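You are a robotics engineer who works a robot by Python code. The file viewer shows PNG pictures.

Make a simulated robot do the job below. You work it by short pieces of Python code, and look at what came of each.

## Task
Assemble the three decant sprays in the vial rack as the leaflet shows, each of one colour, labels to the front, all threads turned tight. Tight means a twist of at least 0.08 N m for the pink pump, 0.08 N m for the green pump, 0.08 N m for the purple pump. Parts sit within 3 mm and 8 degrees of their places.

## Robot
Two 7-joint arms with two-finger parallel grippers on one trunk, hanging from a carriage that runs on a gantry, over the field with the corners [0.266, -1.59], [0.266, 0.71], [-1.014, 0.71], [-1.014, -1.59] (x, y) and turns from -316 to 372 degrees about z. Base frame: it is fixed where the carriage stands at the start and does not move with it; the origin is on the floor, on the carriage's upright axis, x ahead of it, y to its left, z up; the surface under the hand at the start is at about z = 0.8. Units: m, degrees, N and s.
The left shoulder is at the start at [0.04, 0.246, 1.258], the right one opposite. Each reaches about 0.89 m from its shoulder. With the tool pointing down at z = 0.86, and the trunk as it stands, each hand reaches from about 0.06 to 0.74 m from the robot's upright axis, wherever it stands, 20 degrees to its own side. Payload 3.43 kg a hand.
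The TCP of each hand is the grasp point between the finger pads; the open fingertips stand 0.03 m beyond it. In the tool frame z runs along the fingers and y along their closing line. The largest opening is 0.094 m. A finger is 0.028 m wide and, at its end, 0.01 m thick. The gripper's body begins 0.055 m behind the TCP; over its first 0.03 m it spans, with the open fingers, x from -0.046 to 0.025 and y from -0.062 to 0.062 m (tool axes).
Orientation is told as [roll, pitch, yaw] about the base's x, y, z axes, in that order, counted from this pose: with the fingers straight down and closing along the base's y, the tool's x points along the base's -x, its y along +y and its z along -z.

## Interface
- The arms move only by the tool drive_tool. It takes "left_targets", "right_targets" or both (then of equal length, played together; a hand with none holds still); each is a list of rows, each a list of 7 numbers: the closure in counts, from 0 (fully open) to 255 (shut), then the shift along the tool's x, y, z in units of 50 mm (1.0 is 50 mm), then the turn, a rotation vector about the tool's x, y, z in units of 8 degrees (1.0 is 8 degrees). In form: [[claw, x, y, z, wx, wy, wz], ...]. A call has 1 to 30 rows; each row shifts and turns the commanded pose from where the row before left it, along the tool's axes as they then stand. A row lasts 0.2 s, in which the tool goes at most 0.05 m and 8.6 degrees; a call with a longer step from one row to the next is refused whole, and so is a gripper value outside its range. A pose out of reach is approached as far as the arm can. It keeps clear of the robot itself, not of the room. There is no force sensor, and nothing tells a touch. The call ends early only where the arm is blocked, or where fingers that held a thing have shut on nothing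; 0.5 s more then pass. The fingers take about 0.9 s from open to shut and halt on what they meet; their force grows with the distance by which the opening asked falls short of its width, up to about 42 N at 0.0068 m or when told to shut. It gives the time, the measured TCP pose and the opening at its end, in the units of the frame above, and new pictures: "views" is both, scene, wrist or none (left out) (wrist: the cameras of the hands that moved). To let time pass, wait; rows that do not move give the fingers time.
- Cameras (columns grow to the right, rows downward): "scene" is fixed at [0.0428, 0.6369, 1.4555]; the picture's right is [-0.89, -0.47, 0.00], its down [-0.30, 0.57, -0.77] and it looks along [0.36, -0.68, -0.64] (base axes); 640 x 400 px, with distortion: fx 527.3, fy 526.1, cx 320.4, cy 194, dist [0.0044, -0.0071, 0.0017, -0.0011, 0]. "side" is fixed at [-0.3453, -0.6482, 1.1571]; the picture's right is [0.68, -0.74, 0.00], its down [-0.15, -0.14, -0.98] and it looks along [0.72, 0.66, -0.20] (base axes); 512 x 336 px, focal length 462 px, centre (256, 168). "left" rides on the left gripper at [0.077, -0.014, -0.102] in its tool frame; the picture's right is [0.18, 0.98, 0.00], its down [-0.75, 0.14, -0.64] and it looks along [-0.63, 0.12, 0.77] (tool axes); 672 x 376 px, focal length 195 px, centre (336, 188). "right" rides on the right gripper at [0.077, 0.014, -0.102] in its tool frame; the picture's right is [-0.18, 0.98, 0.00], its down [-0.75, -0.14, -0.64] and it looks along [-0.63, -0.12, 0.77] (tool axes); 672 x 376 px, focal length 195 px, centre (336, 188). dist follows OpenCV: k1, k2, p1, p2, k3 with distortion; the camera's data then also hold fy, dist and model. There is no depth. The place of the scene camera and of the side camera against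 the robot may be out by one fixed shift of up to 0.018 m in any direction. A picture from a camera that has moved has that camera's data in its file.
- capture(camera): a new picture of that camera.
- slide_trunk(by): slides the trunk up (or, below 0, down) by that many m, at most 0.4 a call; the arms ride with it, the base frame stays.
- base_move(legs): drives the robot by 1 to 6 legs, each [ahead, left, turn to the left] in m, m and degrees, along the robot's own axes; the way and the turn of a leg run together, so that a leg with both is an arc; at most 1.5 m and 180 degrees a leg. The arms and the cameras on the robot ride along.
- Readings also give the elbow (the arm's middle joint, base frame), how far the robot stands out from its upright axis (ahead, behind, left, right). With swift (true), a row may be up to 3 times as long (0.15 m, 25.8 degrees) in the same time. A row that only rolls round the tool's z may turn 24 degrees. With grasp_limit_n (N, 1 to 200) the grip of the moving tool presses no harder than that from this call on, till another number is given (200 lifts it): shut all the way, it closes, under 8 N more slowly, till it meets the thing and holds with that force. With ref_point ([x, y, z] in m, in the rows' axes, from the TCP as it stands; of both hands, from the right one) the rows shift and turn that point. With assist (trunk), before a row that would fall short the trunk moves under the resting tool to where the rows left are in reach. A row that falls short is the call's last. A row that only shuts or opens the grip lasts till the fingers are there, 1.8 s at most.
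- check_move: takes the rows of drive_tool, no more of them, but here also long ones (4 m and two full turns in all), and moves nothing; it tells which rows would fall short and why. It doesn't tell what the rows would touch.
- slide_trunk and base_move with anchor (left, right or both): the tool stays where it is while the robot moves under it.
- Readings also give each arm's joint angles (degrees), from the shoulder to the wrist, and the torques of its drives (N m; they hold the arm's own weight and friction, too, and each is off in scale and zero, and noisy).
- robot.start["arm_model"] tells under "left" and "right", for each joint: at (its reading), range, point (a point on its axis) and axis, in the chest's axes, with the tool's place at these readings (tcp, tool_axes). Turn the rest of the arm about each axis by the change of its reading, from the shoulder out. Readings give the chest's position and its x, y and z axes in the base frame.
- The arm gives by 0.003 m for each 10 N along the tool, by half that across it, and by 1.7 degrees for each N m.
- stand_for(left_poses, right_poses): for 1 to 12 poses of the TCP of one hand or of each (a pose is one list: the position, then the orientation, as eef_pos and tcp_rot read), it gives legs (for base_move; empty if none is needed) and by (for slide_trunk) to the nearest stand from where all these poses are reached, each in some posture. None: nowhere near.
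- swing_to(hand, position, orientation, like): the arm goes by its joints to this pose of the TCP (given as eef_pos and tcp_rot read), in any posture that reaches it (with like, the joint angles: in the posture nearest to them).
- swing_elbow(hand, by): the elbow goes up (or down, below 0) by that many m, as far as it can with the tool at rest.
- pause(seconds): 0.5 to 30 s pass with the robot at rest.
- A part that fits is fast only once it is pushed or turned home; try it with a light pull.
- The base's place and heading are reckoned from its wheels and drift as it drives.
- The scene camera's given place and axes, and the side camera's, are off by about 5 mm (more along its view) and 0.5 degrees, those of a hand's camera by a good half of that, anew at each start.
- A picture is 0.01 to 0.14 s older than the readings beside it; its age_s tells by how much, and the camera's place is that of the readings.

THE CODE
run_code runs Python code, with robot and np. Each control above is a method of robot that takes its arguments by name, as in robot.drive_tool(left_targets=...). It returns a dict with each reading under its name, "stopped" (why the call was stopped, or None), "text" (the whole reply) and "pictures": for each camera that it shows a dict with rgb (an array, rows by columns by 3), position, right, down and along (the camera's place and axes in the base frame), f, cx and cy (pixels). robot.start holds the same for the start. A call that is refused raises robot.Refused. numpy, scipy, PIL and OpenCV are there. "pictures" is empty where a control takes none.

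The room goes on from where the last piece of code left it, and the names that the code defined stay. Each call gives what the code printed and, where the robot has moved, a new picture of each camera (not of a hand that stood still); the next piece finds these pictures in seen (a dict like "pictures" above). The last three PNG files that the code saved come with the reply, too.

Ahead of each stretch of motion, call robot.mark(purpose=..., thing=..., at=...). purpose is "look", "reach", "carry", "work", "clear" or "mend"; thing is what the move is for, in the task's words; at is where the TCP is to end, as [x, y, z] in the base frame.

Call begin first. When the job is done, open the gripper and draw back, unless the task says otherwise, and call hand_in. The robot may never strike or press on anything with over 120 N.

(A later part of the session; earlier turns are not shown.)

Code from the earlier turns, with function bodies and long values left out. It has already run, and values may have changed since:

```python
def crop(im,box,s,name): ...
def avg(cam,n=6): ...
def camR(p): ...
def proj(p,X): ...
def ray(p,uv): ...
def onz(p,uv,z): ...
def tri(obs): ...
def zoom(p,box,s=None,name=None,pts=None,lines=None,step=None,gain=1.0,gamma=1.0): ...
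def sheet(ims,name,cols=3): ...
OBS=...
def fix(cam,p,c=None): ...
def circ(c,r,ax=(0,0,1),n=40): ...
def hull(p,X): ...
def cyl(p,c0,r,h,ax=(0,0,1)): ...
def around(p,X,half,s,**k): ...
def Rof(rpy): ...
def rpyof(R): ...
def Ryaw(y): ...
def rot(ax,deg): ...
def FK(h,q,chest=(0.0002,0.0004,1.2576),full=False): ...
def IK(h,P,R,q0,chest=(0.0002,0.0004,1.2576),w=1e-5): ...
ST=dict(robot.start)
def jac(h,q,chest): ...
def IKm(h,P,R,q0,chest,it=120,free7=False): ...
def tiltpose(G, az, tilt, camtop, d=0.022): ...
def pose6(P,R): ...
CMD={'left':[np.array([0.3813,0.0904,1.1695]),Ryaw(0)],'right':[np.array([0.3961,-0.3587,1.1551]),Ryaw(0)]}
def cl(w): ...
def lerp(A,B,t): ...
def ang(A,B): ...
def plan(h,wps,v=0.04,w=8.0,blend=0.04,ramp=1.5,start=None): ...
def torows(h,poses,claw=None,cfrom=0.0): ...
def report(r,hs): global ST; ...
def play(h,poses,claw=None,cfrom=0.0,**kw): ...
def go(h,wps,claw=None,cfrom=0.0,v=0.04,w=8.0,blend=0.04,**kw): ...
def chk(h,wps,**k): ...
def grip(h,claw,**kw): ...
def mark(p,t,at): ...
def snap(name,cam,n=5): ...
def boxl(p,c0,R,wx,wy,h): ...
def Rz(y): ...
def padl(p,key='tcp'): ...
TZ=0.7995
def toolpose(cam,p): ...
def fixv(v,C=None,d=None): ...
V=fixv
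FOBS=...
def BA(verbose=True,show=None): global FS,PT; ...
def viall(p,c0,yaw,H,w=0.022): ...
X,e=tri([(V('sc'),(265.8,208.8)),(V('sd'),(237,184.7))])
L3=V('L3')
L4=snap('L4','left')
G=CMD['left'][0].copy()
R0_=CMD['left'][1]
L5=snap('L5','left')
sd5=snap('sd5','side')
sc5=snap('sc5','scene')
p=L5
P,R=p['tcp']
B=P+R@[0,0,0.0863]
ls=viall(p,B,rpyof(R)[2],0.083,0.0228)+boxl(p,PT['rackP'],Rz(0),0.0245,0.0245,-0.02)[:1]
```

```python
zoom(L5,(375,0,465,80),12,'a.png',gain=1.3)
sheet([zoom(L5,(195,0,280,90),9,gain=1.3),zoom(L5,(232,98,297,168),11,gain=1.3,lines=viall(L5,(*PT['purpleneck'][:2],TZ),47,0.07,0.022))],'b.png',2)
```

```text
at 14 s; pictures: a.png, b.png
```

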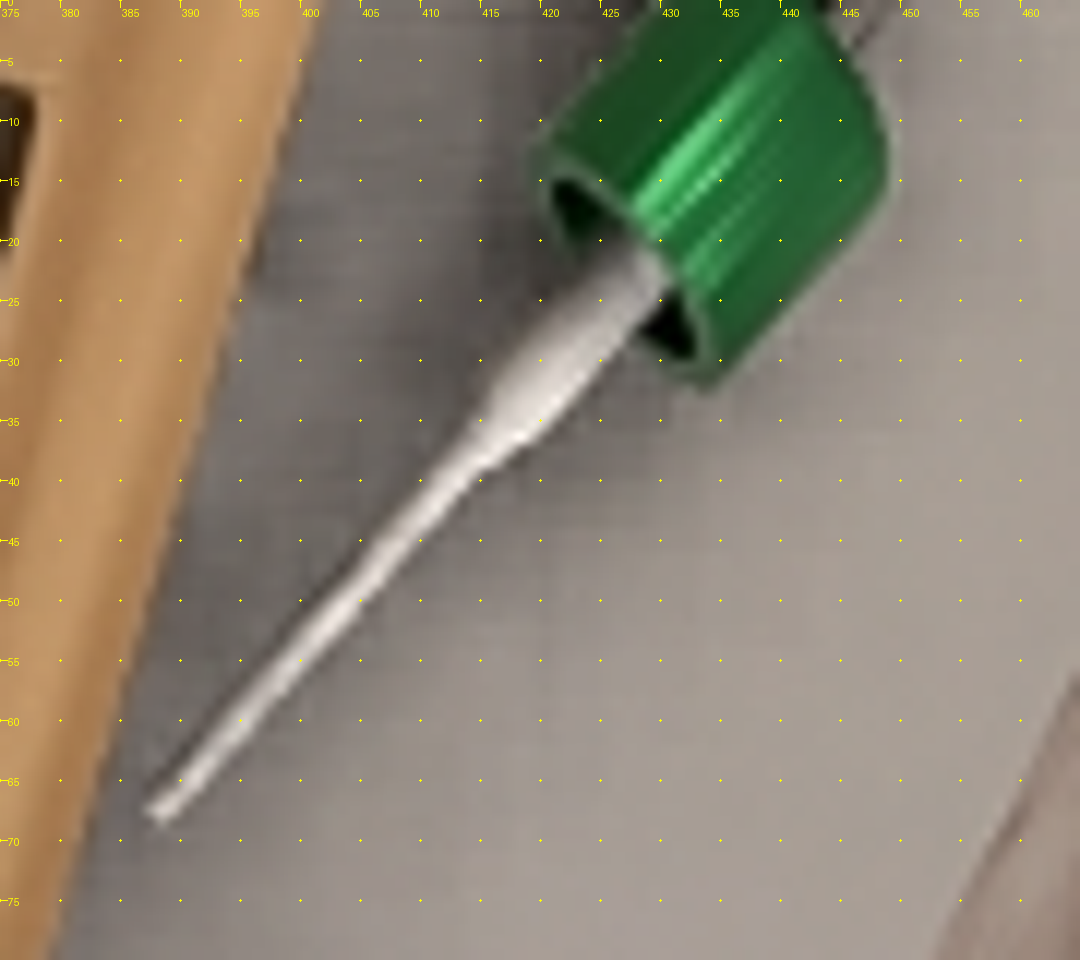

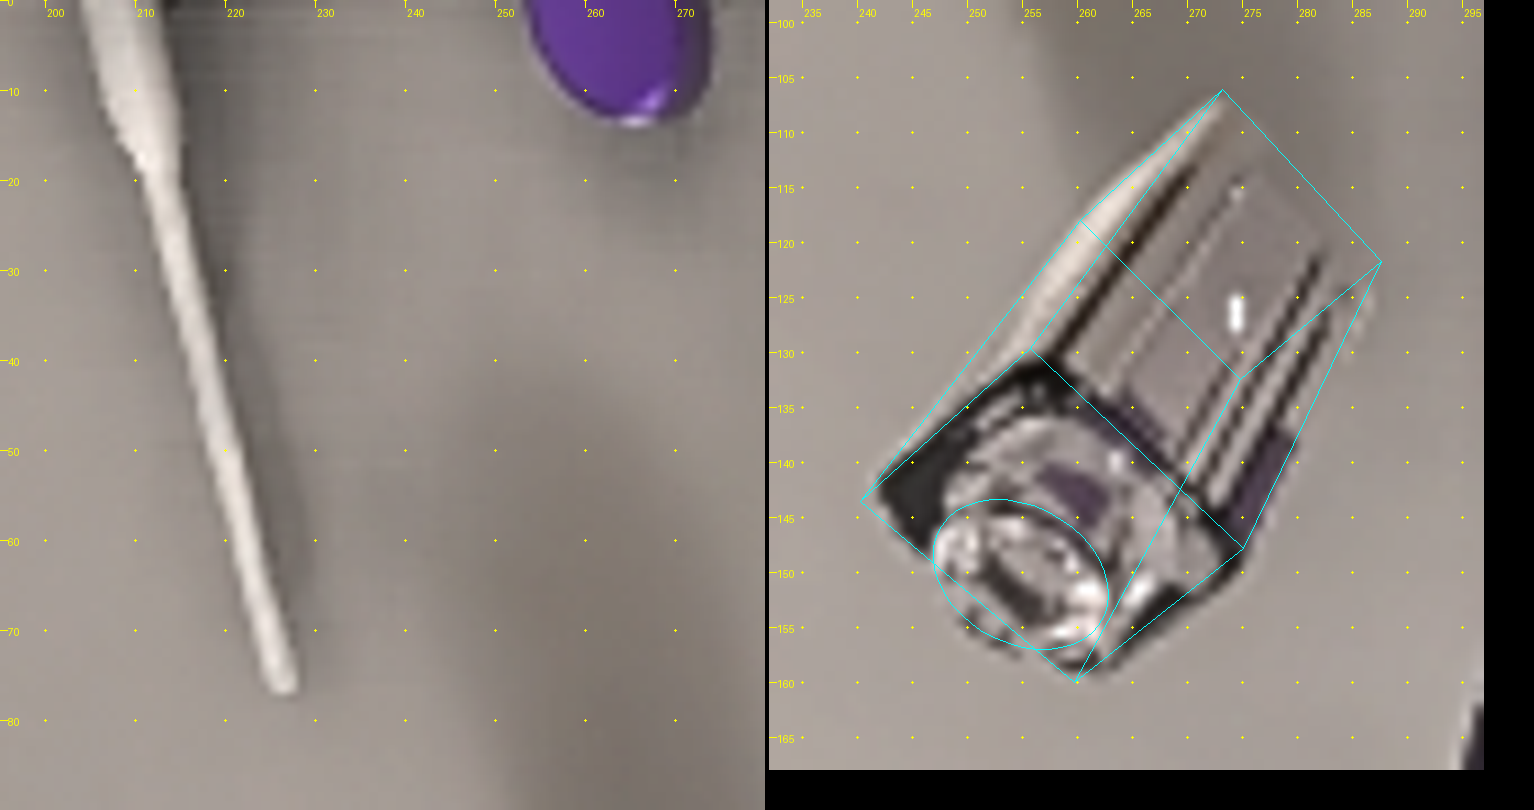

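```python
OBS['gtip']['L5']=(387.7,68.2);OBS['ptip']['L5']=(226.5,76.5);OBS['purpleneck']['L5']=(254.8,151.0)
OBS['P_-y+x']={'sc':(378.5,231.3),'L5':(328.3,105.7),'sd':(213.3,231.6)}
OBS['P_-y-x']={'sc':(392.3,236.3),'L5':(354.2,110.6),'sd':(204.4,234.8)}
OBS['G_+y+x']={'sc':(389.8,213.7),'L5':(337.8,42.5),'sd':(231,237.6)}
OBS['G_+y-x']={'sc':(403,218.3),'L5':(368.7,49.3),'sd':(221.8,241)}
OBS['G_-y-x']={'sc':(408.2,209.9),'L5':(378.2,7.5),'sd':(230.5,244.2)}
FOBS+=[('L5','L5',1,1,(357.7,142.7)),('sd','L5',1,-1,(207.3+4.6,201.0))][:1]
BA(show=['neck','rack','P_','G_','tip','collar'])
p=L5=V('L5');P,R=p['tcp'];print(P,rpyof(R))
def intool(p,uv,z):
    P,R=p['tcp'];o=R.T@(p['position']-P);d=R.T@ray(p,uv);return o+d*(z-o[2])/d[2]
print(intool(p,(338.5,174.9),0.0863-0.083),intool(p,(328,111.7),0.0863),intool(p,(351.8,116),0.0863))
```

```text
scene [ 4.5  6.5 20.4] [-0.19 -0.12  0.03]
side [ 2.   9.7 -4. ] [ 0.1  -0.24  0.14]
left [-1.4 -1.1  4. ] [ 0.42  0.13 -0.11]
right [ 0.5  1.2 -1.6] [-0.24 -0.2  -0.25]
finger [0.0135 0.0005 0.0299]
{'L0': [0.4, 0.0, 0.2], 'L1': [-0.3, -0.1, -0.4], 'L3': [0.1, 0.4, 0.4], 'L5': [-0.1, -0.5, -0.2], 'R0': [-0.1, 0.2, -0.0]}
F [[0.0, -0.0], [0.1, -0.1], [-0.2, -0.5], [-0.2, 0.2], [0.0, 0.0], [0.2, -0.1], [-0.3, 0.3], [0.0, -0.1], [-0.1, 0.3], [0.2, 0.3], [-0.1, -0.6], [0.2, 0.0], [-0.1, -0.2], [-0.0, -0.0], [0.1, 0.1]]
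ptip [0.3551 0.0095 0.8086] 
pcollar [ 0.3602 -0.0525  0.8089] 
gtip [ 0.204  -0.0245  0.8084] 
gcollar [ 0.1801 -0.0663  0.8085] 
rackP [0.2416 0.026  0.8279] 
rackG [ 0.2414 -0.0489  0.8279] 
rackV [ 0.2417 -0.1244  0.8279] 
rackFL [0.213  0.0601 0.8267] 
rackBL [0.2691 0.0617 0.8275] 
rackFR [ 0.2136 -0.1589  0.8273] 
rackBR [ 0.2692 -0.1594  0.8281] 
rackFLb [0.213  0.0599 0.7995] 
pinkneck [0.4139 0.1139 0.8825] 
greenneck [0.2279 0.2651 0.8557] 
purpleneck [0.3133 0.0498 0.8692] 
P_-y+x [0.2543 0.0131 0.828 ] 
P_-y-x [0.229  0.0132 0.8279] 
G_+y+x [ 0.2543 -0.0366  0.828 ] 
G_+y-x [ 0.229  -0.0366  0.828 ] 
G_-y-x [ 0.229  -0.0619  0.8278] 
[0.2432 0.0273 0.9239] [ 0.1441 -0.0942 89.6591]
[ 0.0021 -0.      0.0033] [ 0.0119 -0.0112  0.0863] [0.0121 0.0115 0.0863]
at 14 s; pictures: none, as the robot has not moved
```

```python
def rebase(h,p): CMD[h][0]=p['tcp'][0].copy()
rebase('left',L5)
T=np.array([0.2417,0.0266,0.8947])
mark('carry','pink vial',T)
go('left',[(T+[0,0,0.024],Ryaw(90.2)),(T,Ryaw(90.2))],v=0.008,blend=0.003)
L6=snap('L6','left');p=L6;P,R=p['tcp'];print(P)
print(intool(p,(338.5,174.9),0.0863-0.083))
sheet([zoom(p,(295,95,385,195),8,gain=1.3,pts=[(338.5,174.9)],lines=boxl(p,np.array([0.2416,0.0258,0.828]),Rz(0),0.0253,0.0253,-0.02)[:1]),around(snap('t','side'),(0.2416,0.0258,0.85),30,12)],'a.png',2)
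```

```text
left t 15.6 pos [0.2417 0.0261 0.8961] rot [0.0, -0.1, 90.0] err mm [ 0.  -0.5  1.4] deg [ 0.1  0.  -0.2] w 0.0233 chest 1.258
   q [103.7, 0.4, -121.9, 130.0, -56.6, -8.4, -56.8] tau [13.07, 0.04, 6.24, 1.53, -0.01, 0.03, -0.05]
[0.2425 0.0265 0.8959]
[ 0.0021 -0.      0.0033]
at 16 s; pictures: scene, left, side, a.png
```

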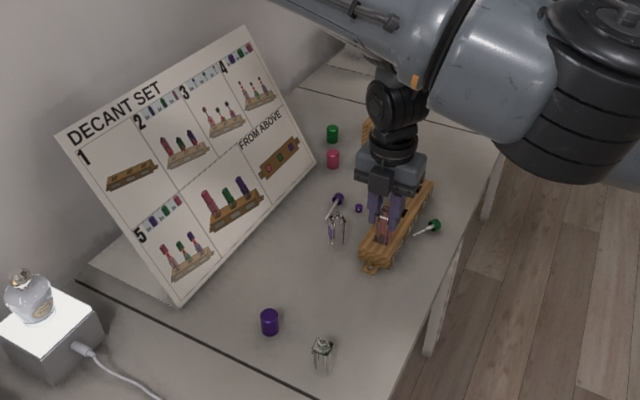

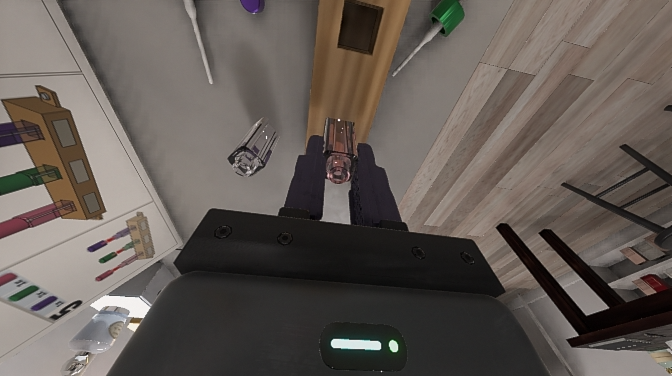

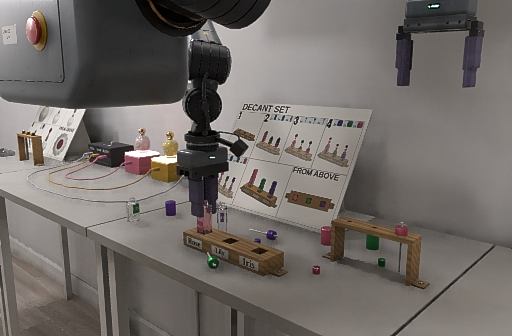

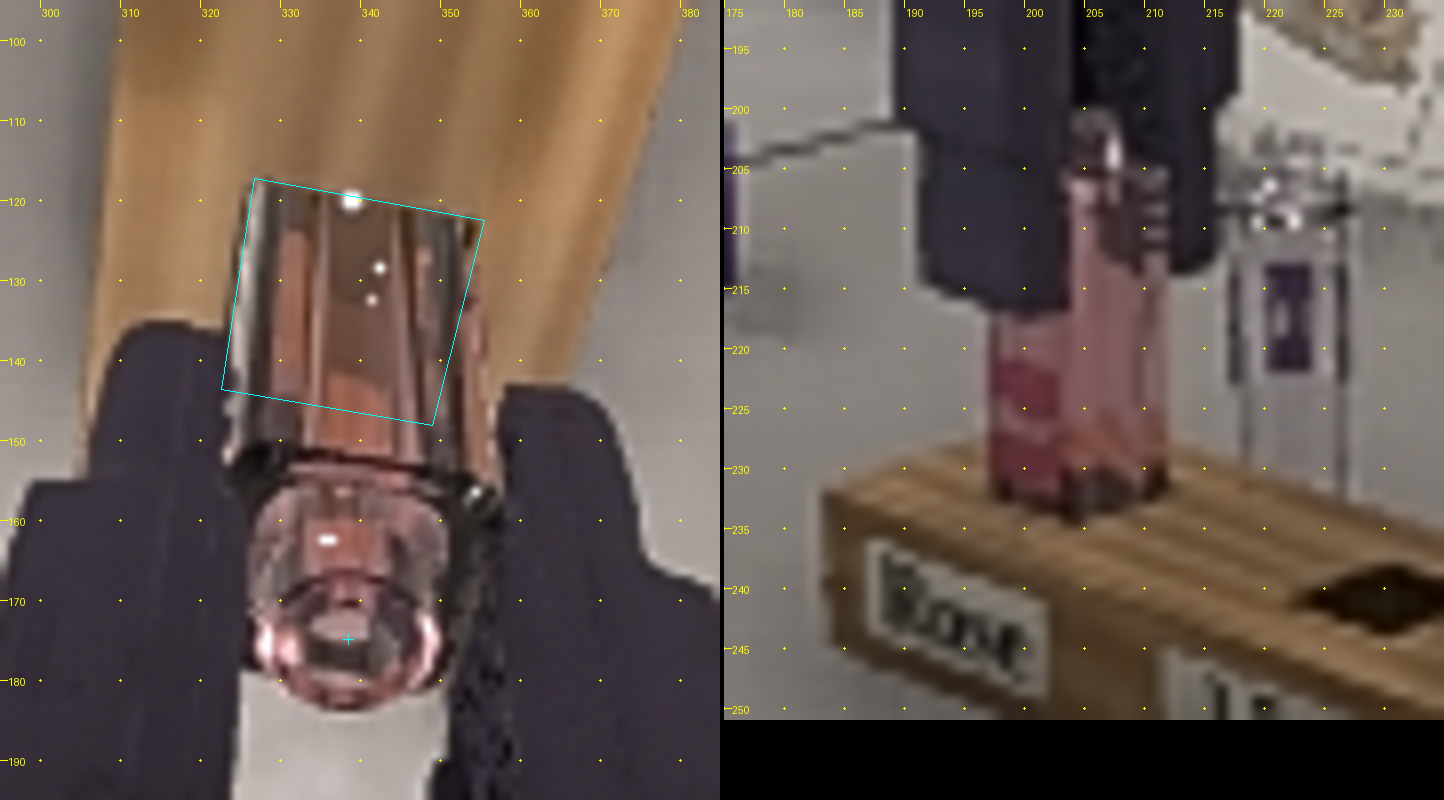

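```python
K2={'greenv':((0.228,0.265,0.86),Ryaw(96)),'greenvhi':((0.228,0.265,0.97),Ryaw(96)),'rackG':((0.2416,-0.049,0.87),Ryaw(0)),'purplev':((0.313,0.05,0.873),Ryaw(47)),'rackV':((0.2416,-0.124,0.883),Ryaw(180)),'rackVhi':((0.2416,-0.124,0.96),Ryaw(180)),'pcap':((0.3228,0.246,0.845),Ryaw(100))}
for cz in (1.33,1.36,1.39):
    print(cz)
    for n,(P_,R_) in K2.items():
        q0=np.array([100,0,-120,120,-55,-8,rpyof(R_)[2]%360-150]);q,e,m=IKm('left',np.array(P_),R_,q0,np.array((0,0,cz)),80); print('  ',n,q.round(0),round(e,4),round(m))
```

```text
1.33
   greenv [  65.   62. -112.  131.  -61.  -37. -113.] 0.0 13
   greenvhi [  96.   62. -125.  147.  -70.  -23.  -94.] 0.0 -3
   rackG [  83.   -9. -123.  107.  -61.  -15. -156.] 0.0 14
   purplev [  84.   12. -122.  111.  -61.  -17. -127.] 0.0 23
   rackV [  78.  -17. -115.   94.  -70.  -13.   21.] 0.0 6
   rackVhi [  94.  -18. -112.  104.  -67.   -2.   31.] 0.0 5
   pcap [  73.   51. -114.  116.  -60.  -26. -110.] 0.0 24
1.36
   greenv [  57.   61. -108.  126.  -57.  -39. -119.] 0.0 18
   greenvhi [  87.   63. -122.  143.  -69.  -28.  -98.] 0.0 1
   rackG [  79.   -9. -125.  103.  -60.  -17. -159.] 0.0 13
   purplev [  79.   13. -121.  107.  -61.  -20. -131.] 0.0 23
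   rackV [  72.  -16. -115.   90.  -70.  -17.   16.] 0.0 7
   rackVhi [  88.  -18. -113.  100.  -68.   -6.   28.] 0.0 5
   pcap [  67.   50. -111.  111.  -57.  -28. -114.] 0.0 27
1.39
   greenv [  51.   60. -106.  121.  -53.  -40. -124.] 0.0 23
   greenvhi [  79.   63. -119.  139.  -66.  -32. -103.] 0.0 5
   rackG [  76.  -10. -128.   98.  -57.  -19. -163.] 0.0 9
   purplev [  73.   13. -120.  102.  -60.  -23. -136.] 0.0 24
   rackV [  66.  -15. -114.   84.  -70.  -22.   11.] 0.0 8
   rackVhi [  82.  -17. -114.   97.  -69.  -10.   24.] 0.0 6
   pcap [  61.   49. -109.  107.  -54.  -29. -119.] 0.0 30
at 16 s; pictures: none, as the robot has not moved
```

```python
mark('clear','pink vial',(0.2417,0.0266,1.015))
grip('left',cl(0.044))
r=robot.slide_trunk(by=0.12)
for h in CMD: CMD[h][0]=CMD[h][0]+[0,0,0.12]
report(r,['left','right'])
L7=snap('L7','left');rebase('left',L7)
wp=[((0.228,0.265,0.955),Ryaw(96.5)),((0.228,0.265,0.905),Ryaw(96.5))]
chk('left',wp)
sheet([zoom(L7,(250,0,420,130),6,gain=1.3),around(snap('t','side'),(0.2416,0.0258,0.86),30,12)],'a.png',2)
```

```text
left t 16.4 pos [0.2412 0.0256 0.896 ] rot [0.0, -0.1, 90.0] err mm [-0.5 -1.   1.3] deg [ 0.1  0.  -0.2] w 0.0443 chest 1.2578
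   q [103.6, 0.4, -122.0, 129.9, -56.6, -8.5, -56.8] tau [14.01, -0.03, 7.42, 2.26, -0.14, 0.15, -0.09]
left t 18.4 pos [0.2407 0.0263 1.015 ] rot [0.0, -0.1, 90.0] err mm [-1.  -0.3  0.3] deg [ 0.1  0.  -0.2] w 0.0443 chest 1.3775
   q [104.0, -0.1, -122.4, 129.9, -55.9, -8.4, -56.6] tau [14.63, 0.02, 7.07, 2.1, -0.17, 0.17, 0.03]
right t 18.4 pos [ 0.3961 -0.3592  1.274 ] rot [0.0, 0.0, 0.0] err mm [ 0.  -0.5 -1.1] deg [0. 0. 0.] w 0.0939 chest 1.3775
   q [-14.1, 135.1, 19.6, 121.3, -63.9, 36.0, 143.7] tau [12.84, 10.04, 7.22, -5.82, -0.1, 0.04, -0.01]
9 every row is in reach
at 18 s; pictures: scene, right, left, side
```

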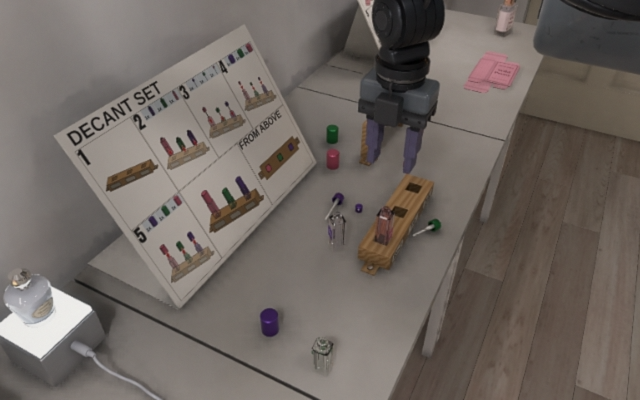

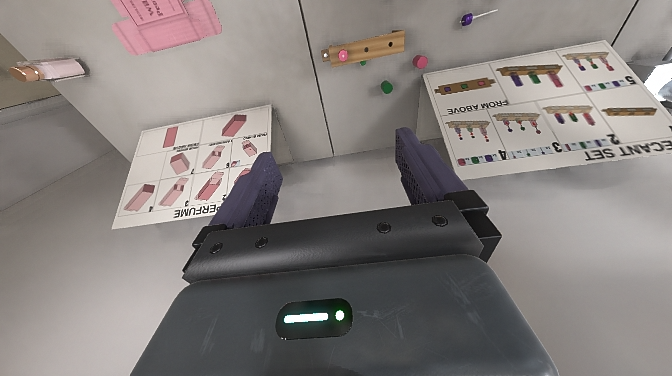

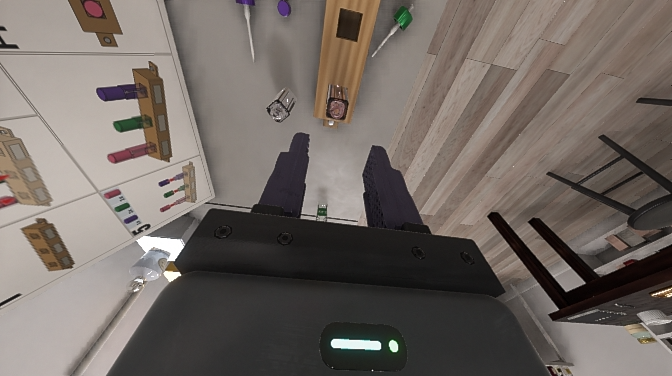

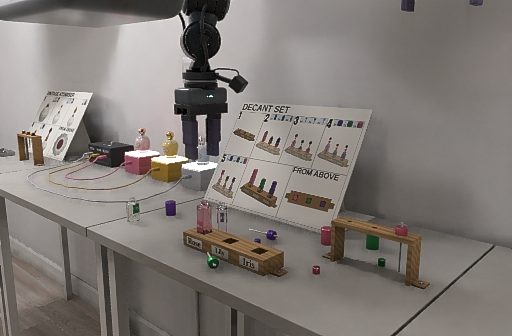

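```python
G=np.array([0.2279,0.2651,0.8622])
mark('reach','green vial',G)
play('left',plan('left',[(G+[0,0,0.09],Ryaw(96.5)),(G,Ryaw(96.5))],ramp=2.5,blend=0.04))
L8=snap('L8','left');p=L8;P,R=p['tcp'];print(P)
sheet([zoom(p,(295,105,385,205),8,gain=1.3,lines=l) for l in(None,viall(p,(*G[:2],TZ),96.5,0.056,0.0227)+padl(p))],'b.png',2)
sheet([zoom(L7,(230,0,420,130),6,gain=1.3),around(snap('t','side'),(0.2416,0.0258,0.86),30,12)],'a.png',2)
```

```text
left t 21.1 pos [0.2265 0.2665 0.8631] rot [0.1, -0.1, 96.3] err mm [-1.4  1.4  0.9] deg [ 0.1  0.1 -0.2] w 0.0443 chest 1.3777
   q [67.1, 57.4, -123.2, 124.0, -48.4, -37.4, -117.9] tau [10.5, 1.8, 5.39, 5.77, -0.06, 0.13, -0.09]
[0.227  0.2654 0.8621]
at 21 s; pictures: scene, left, side, b.png
```

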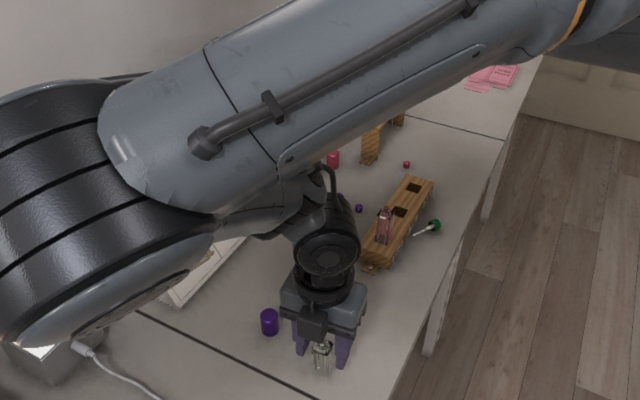

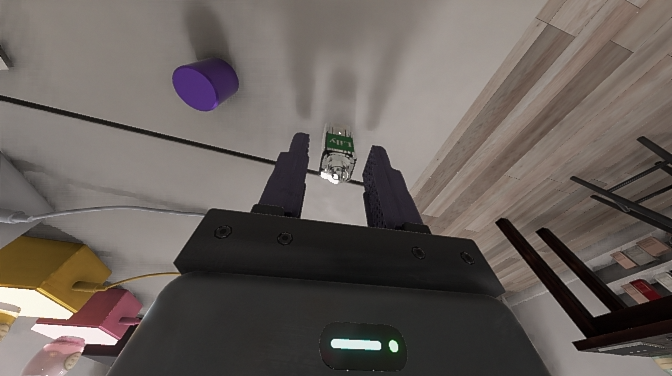

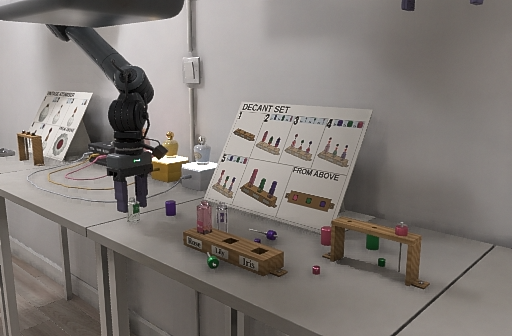

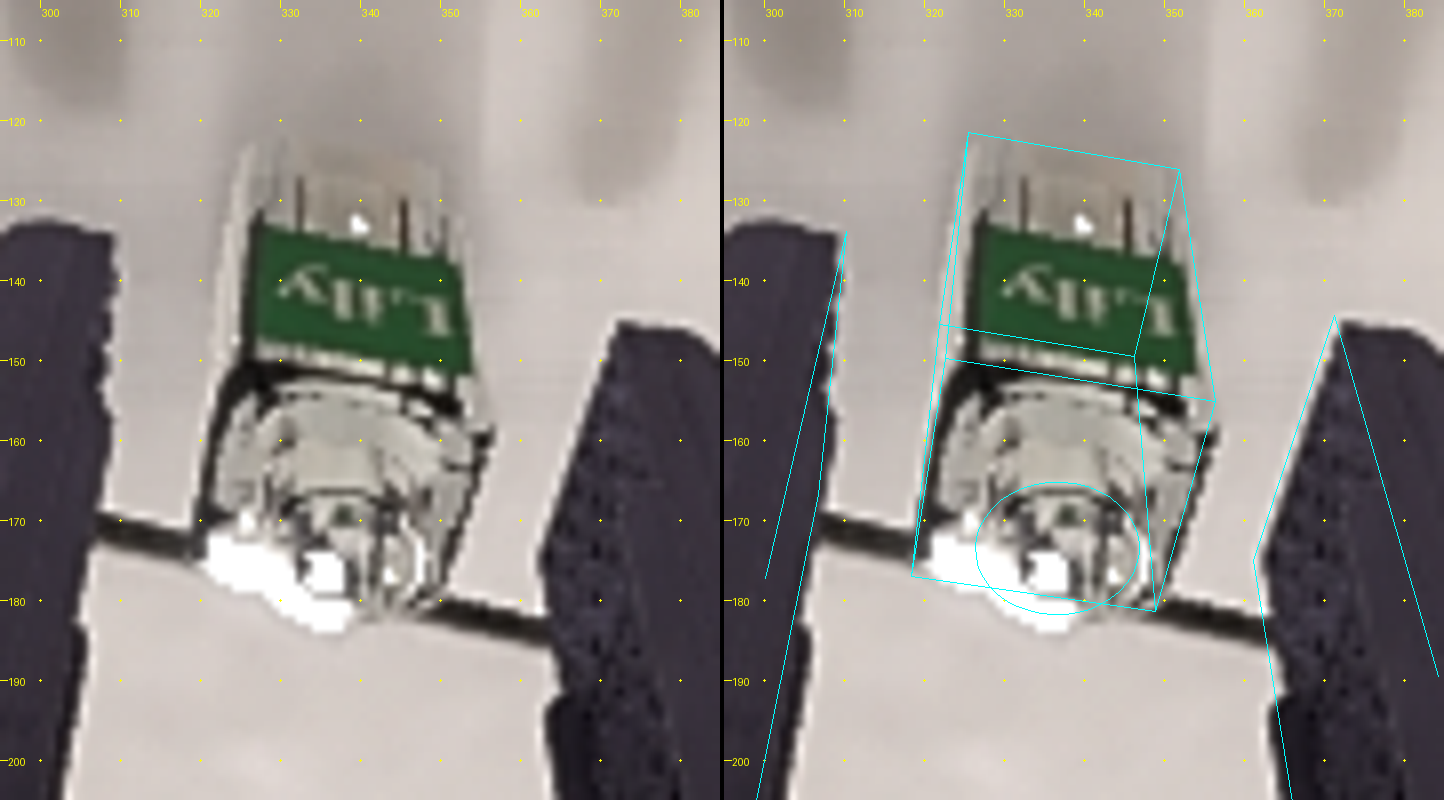

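```python
SOCK={'pink':np.array([0.2416,0.0258,0.828]),'green':np.array([0.2416,-0.0492,0.828]),'purple':np.array([0.2416,-0.1242,0.828])}
def sockl(p,n): return boxl(p,SOCK[n],Rz(0),0.0253,0.0253,-0.02)[:1]
grip('left',255,grasp_limit_n=20)
assert 0.020<ST['left_gripper_width']<0.0245
rebase('left',L8);G=CMD['left'][0].copy()
wp=[(G+[0,0,0.05],Ryaw(96.5)),((0.238,0.10,0.975),Ryaw(45)),((0.2416,-0.0492,0.975),Ryaw(0.2)),((0.2416,-0.0492,0.899),Ryaw(0.2))]
chk('left',wp)
mark('carry','green vial',(0.2416,-0.0492,0.872))
play('left',plan('left',wp,ramp=3,v=0.035))
L9=snap('L9','left');sd5=snap('t','side');sc5=snap('t2','scene')
p=L9;P,R=p['tcp'];B=P+R@[0,0,0.0626];print(P,B)
ls=viall(p,B,rpyof(R)[2],0.056,0.0227)+sockl(p,'green')
sheet([zoom(p,(295,95,385,195),8,gain=1.3),zoom(p,(295,95,385,195),8,gain=1.3,lines=ls)],'a.png',2)
zoom(p,(180,10,460,190),5,'b.png',gain=1.3,lines=sockl(p,'purple')+sockl(p,'pink'))
sheet([around(p,B+[0,0,0.02],30,10,gain=1.3,lines=(viall(p,B,90,0.056,0.0227) if k else None)) for k in(0,1) for p in(sd5,sc5)],'c.png',2)
```

```text
left t 23.2 pos [0.2263 0.2662 0.8629] rot [0.1, -0.1, 96.3] err mm [-1.6  1.1  0.7] deg [ 0.1  0.1 -0.2] w 0.0236 chest 1.3777
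   q [67.0, 57.4, -123.2, 124.0, -48.4, -37.5, -117.9] tau [9.22, 0.97, 4.88, 6.18, -0.02, 0.15, -0.03]
16 every row is in reach
left t 27.2 pos [ 0.24   -0.0477  0.9003] rot [-0.1, -0.2, 0.1] err mm [-1.6  1.5  1.3] deg [-0.1 -0.2 -0.1] w 0.0236 chest 1.3777
   q [79.1, -7.9, -122.3, 104.6, -62.6, -18.2, -158.8] tau [14.4, -4.09, 8.74, 3.46, -0.13, 0.14, 0.02]
[ 0.2403 -0.0485  0.9002] [ 0.2406 -0.0485  0.8376]
at 27 s; pictures: scene, left, side, a.png, b.png, c.png
```

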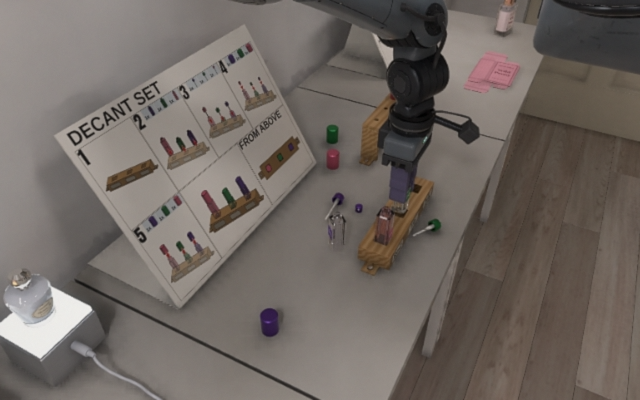

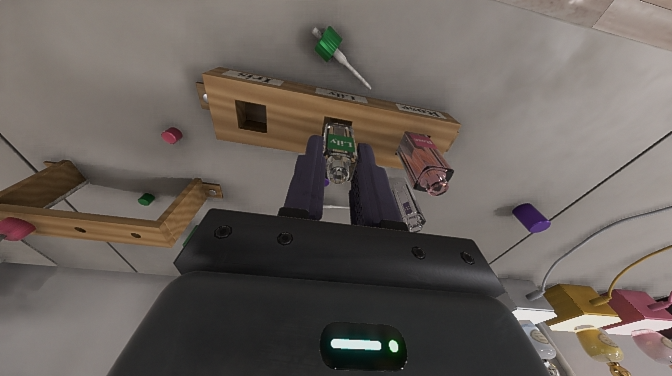

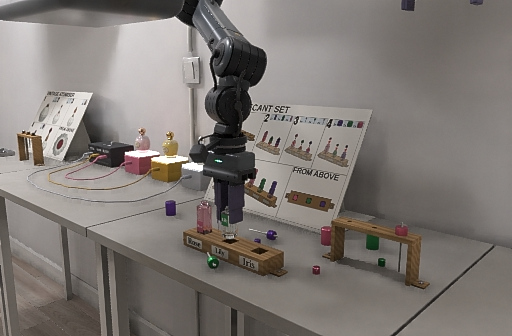

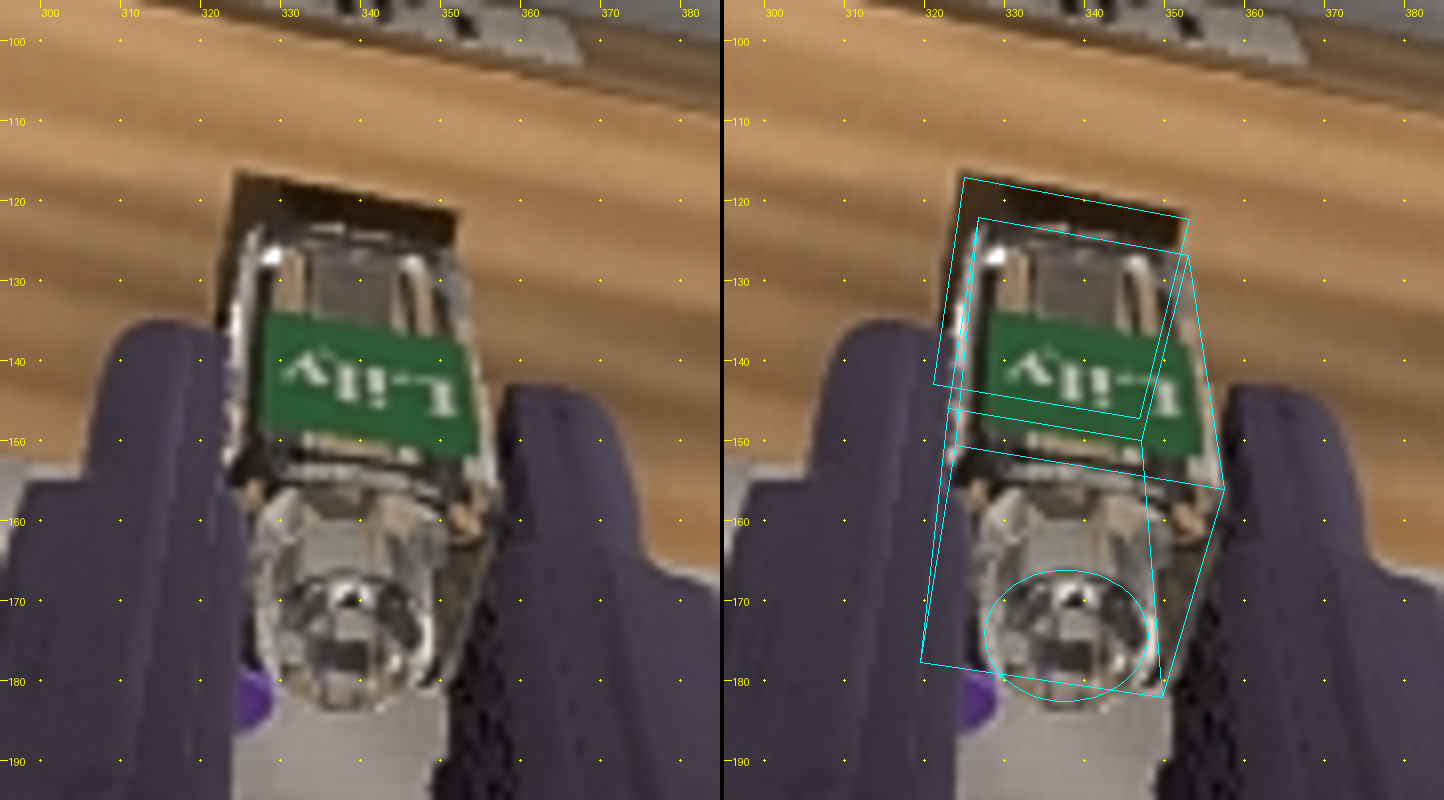

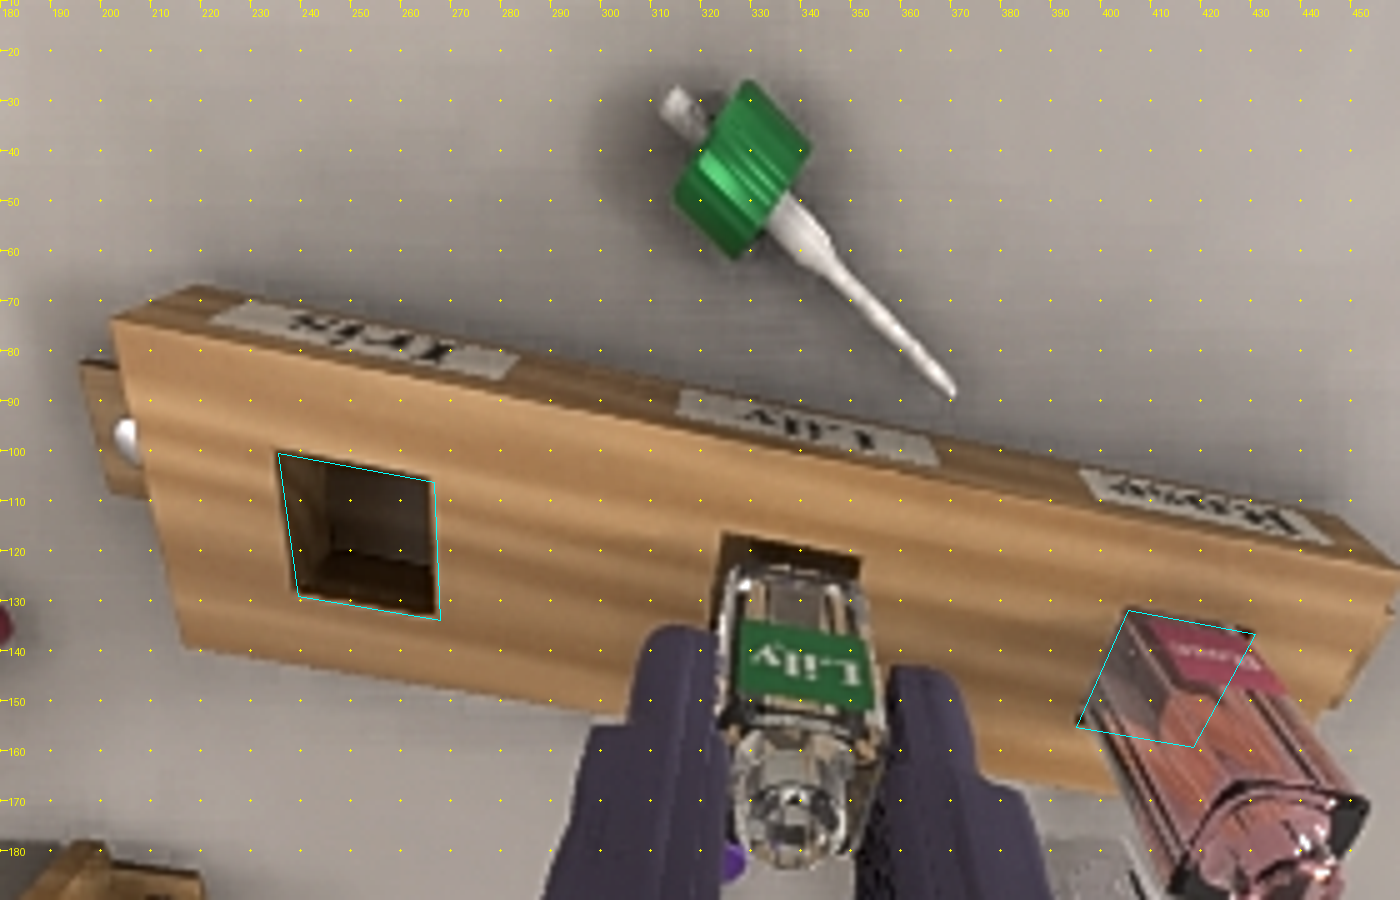

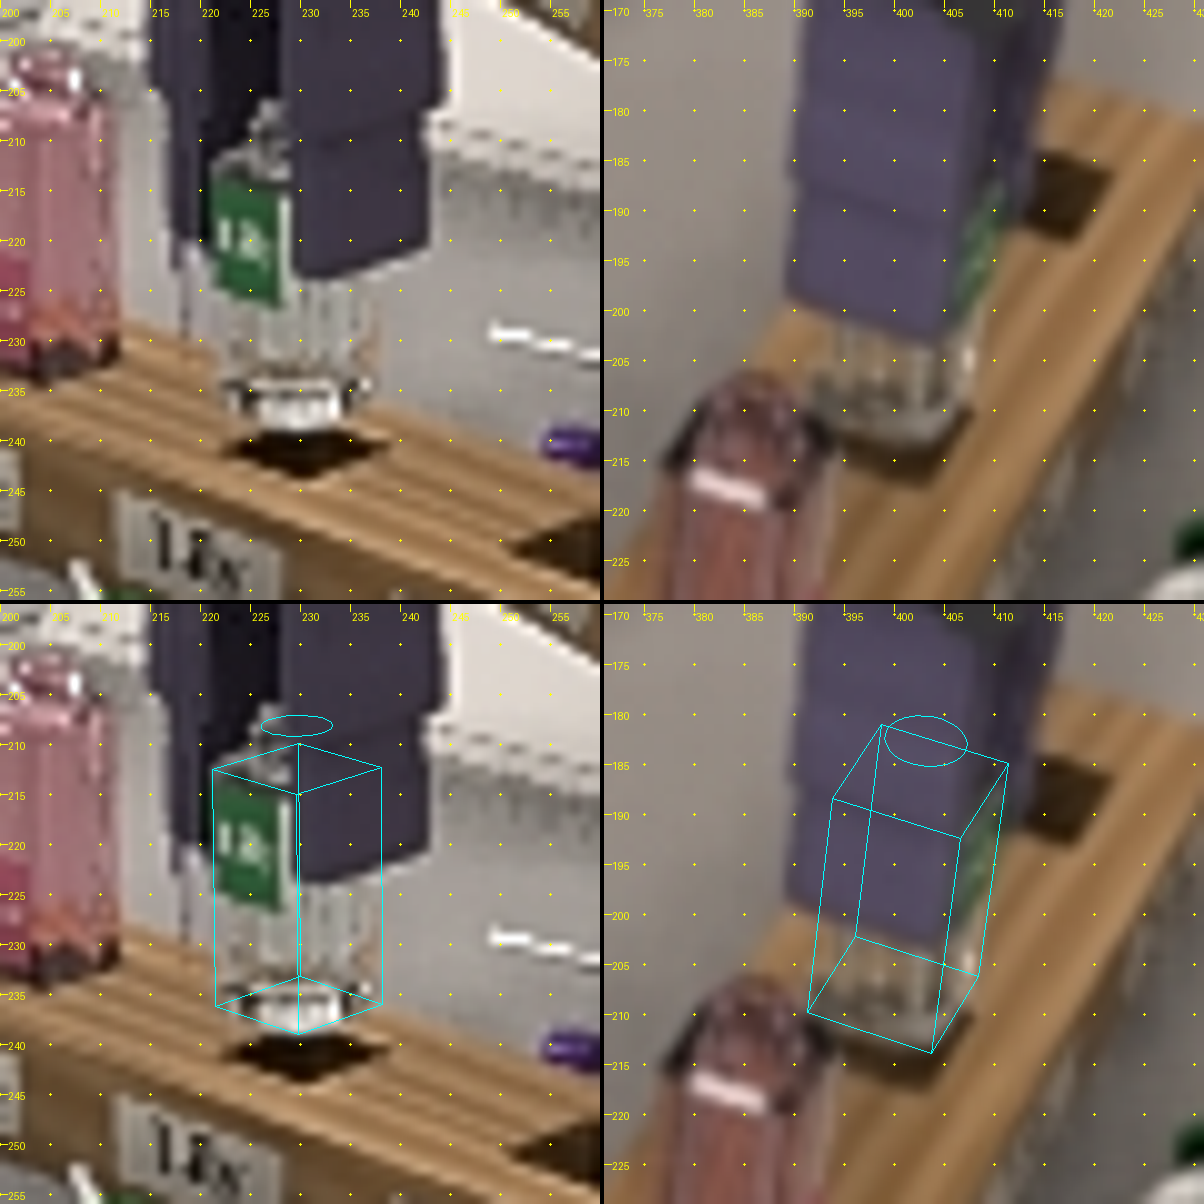

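```python
c=onz(L9,(238.6,128.8),0.828)
for d in(0.016,0.018,0.02): print(d,proj(L9,c-[0,0,d]))
rebase('left',L9)
T=CMD['left'][0]+[0,-0.0012,-0.0285]
mark('carry','green vial',T)
go('left',[(T+[0,0,0.024],Ryaw(0.2)),(T,Ryaw(0.2))],v=0.008,blend=0.003)
L10=snap('L10','left');p=L10;print(p['tcp'][0])
sheet([zoom(p,(295,95,385,195),8,gain=1.3,lines=sockl(p,'green')),around(snap('t','side'),(0.2416,-0.049,0.85),30,12)],'a.png',2)
sheet([zoom(L9,(145,115,200,160),10,gain=1.5),zoom(L9,(120,175,175,220),10,gain=1.8),zoom(L9,(55,210,155,250),6,gain=1.5),zoom(L9,(305,20,360,70),10,gain=1.3),zoom(L9,(225,92,280,142),10,gain=1.5),zoom(L9,(405,155,460,205),10,gain=1.3)],'b.png',3)
```

```text
0.016 [[244.8776 121.9115]]
0.018 [[245.6062 121.1119]]
0.02 [[246.3234 120.3249]]
left t 28.5 pos [ 0.2405 -0.0492  0.8725] rot [0.0, -0.1, 0.1] err mm [0.2 0.5 0.8] deg [ 0.  -0.1 -0.1] w 0.0236 chest 1.3778
   q [76.1, -8.8, -125.1, 100.2, -59.7, -19.3, -161.7] tau [13.43, -4.44, 7.69, 2.68, -0.08, -0.03, -0.09]
[ 0.2411 -0.0498  0.8717]
at 29 s; pictures: scene, left, side, a.png, b.png
```

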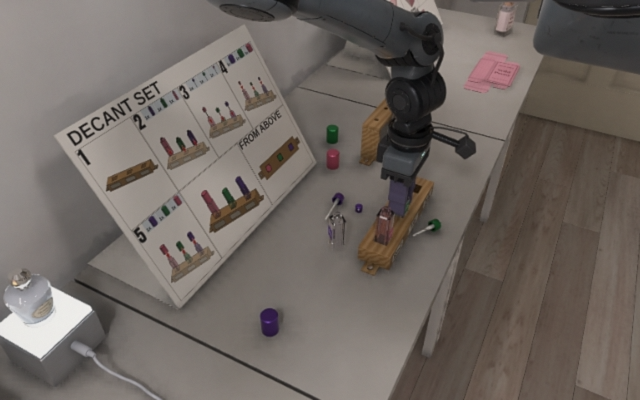

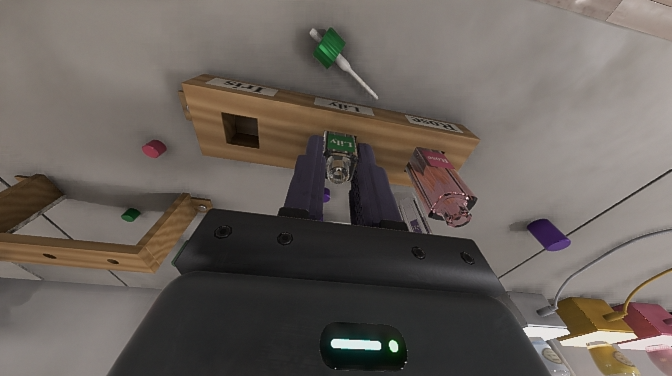

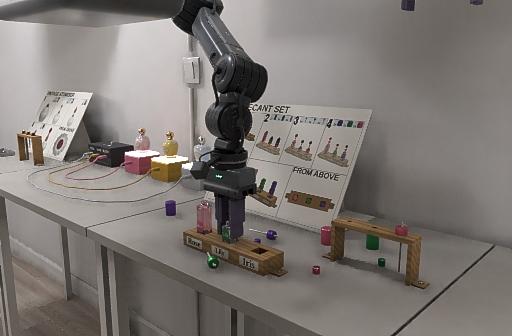

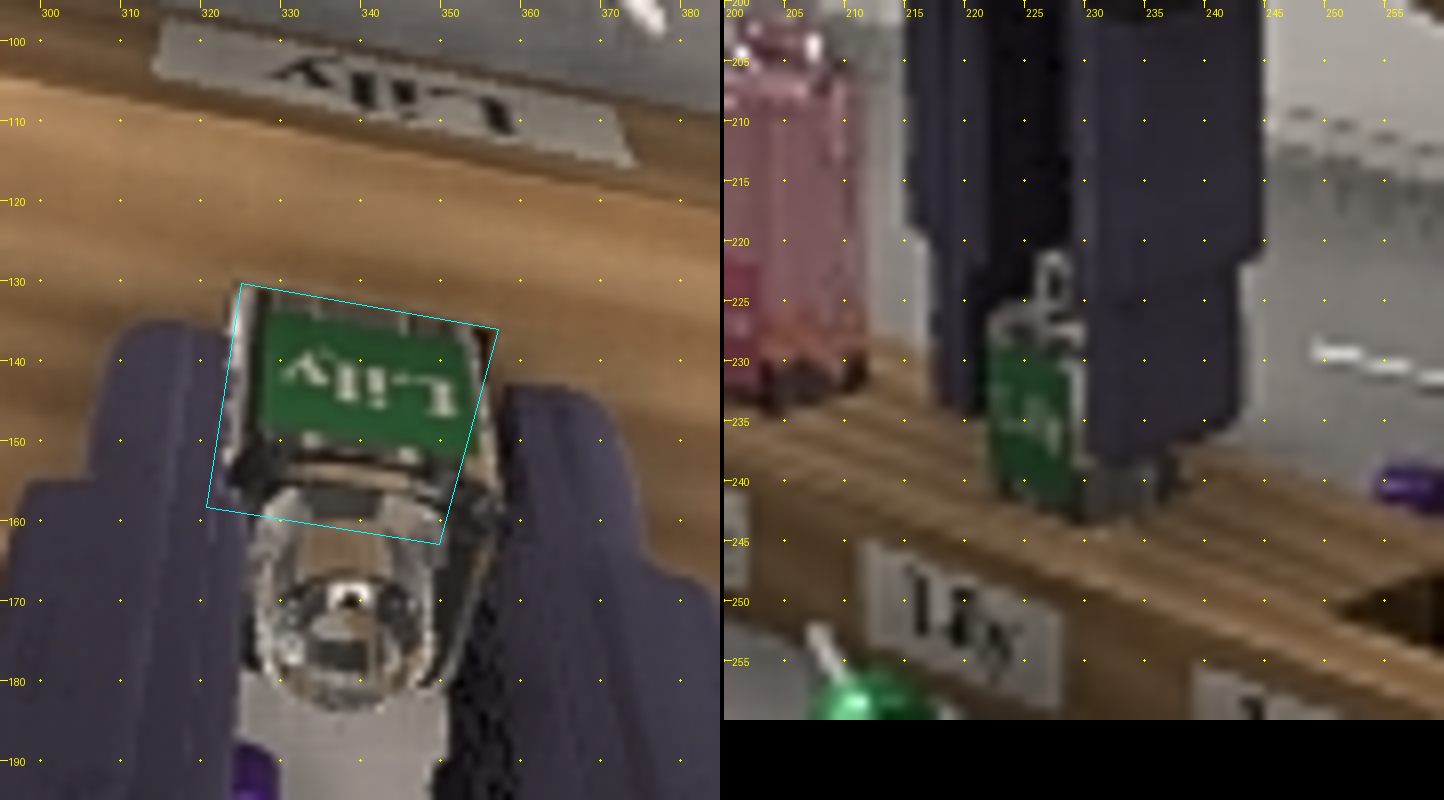

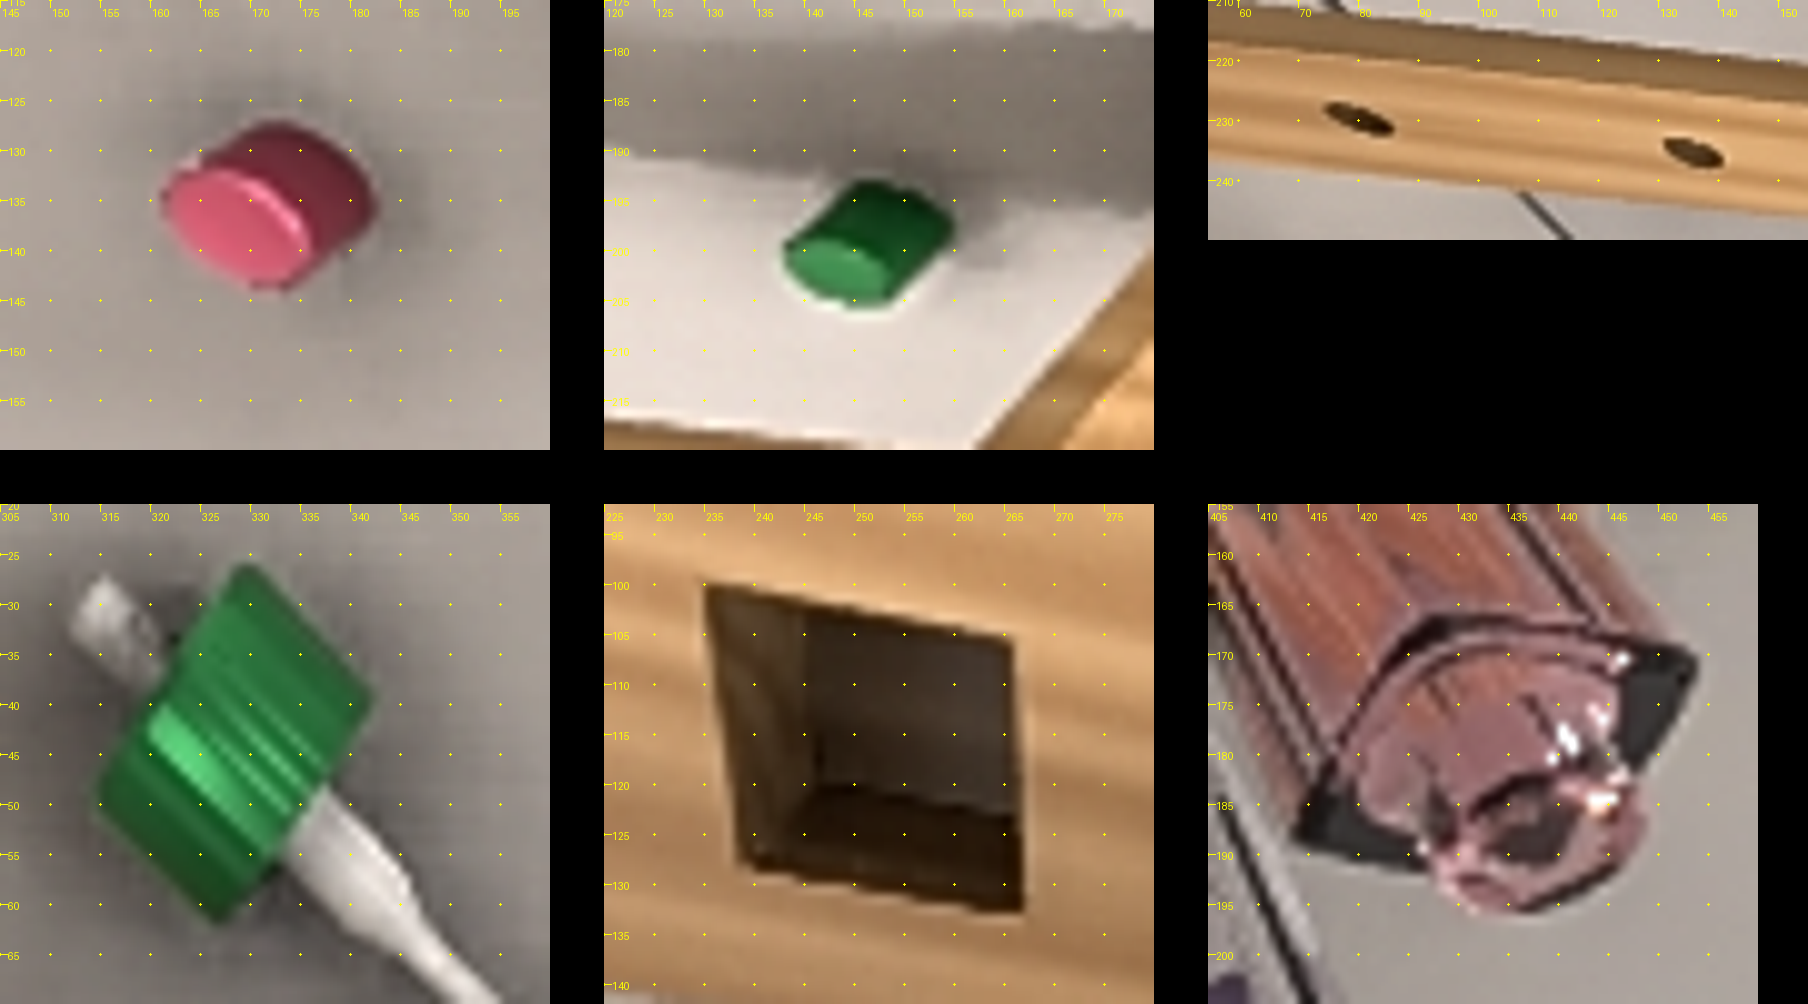

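```python
OBS['hole2']['L9']=(80.2,229.8);OBS['hole1']['L9']=(135.8,235.3);OBS['gtip']['L9']=(370.8,89.2)
OBS['V_-y-x']={'sc':(422.2,186.1),'L9':(234.8,99.7)};OBS['V_+y-x']={'sc':(417.8,193.6),'L9':(266.0,105.6)};OBS['V_+y+x']={'sc':(405.1,189.5),'L9':(267.3,133.3)};OBS['V_-y+x']={'sc':(409.9,182.2),'L9':(238.5,128.5)}
OBS['G_-y-x']['L9']=(324.2,116.1);OBS['G_+y-x']['L9']=(352.6,121.5)
OBS['gcollar']['L9']=(328.2,44.4)
mark('clear','green vial',CMD['left'][0]+[0,0,0.075])
grip('left',cl(0.044))
rebase('left',L10)
G=np.array([0.3133,0.0498,0.876])
mark('reach','purple vial',G)
play('left',plan('left',[(CMD['left'][0]+[0,0,0.08],Ryaw(0.2)),(G+[0,0,0.075],Ryaw(47)),(G,Ryaw(47))],ramp=2.5,blend=0.03,v=0.03))
L11=snap('L11','left');p=L11;P,R=p['tcp'];print(P)
sheet([zoom(p,(295,105,385,205),8,gain=1.3,lines=l) for l in(None,viall(p,(*G[:2],TZ),47,0.07,0.0227)+padl(p))],'b.png',2)
```

```text
left t 29.3 pos [ 0.2409 -0.0497  0.871 ] rot [0.1, -0.2, 0.2] err mm [ 0.6 -0.  -0.7] deg [ 0.1 -0.2  0. ] w 0.0437 chest 1.3777
   q [76.0, -8.8, -125.2, 100.0, -59.7, -19.3, -161.9] tau [13.85, -4.34, 8.11, 3.92, -0.08, 0.08, -0.01]
left t 32.1 pos [0.3127 0.0526 0.8759] rot [0.1, 0.0, 46.7] err mm [-0.6  2.8 -0.1] deg [ 0.1  0.1 -0.3] w 0.0437 chest 1.3777
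   q [76.6, 12.8, -121.2, 104.8, -59.6, -20.9, -133.5] tau [16.08, -2.95, 7.65, 4.11, -0.05, 0.09, -0.01]
[0.3129 0.0514 0.8754]
at 32 s; pictures: scene, left, side, b.png
```

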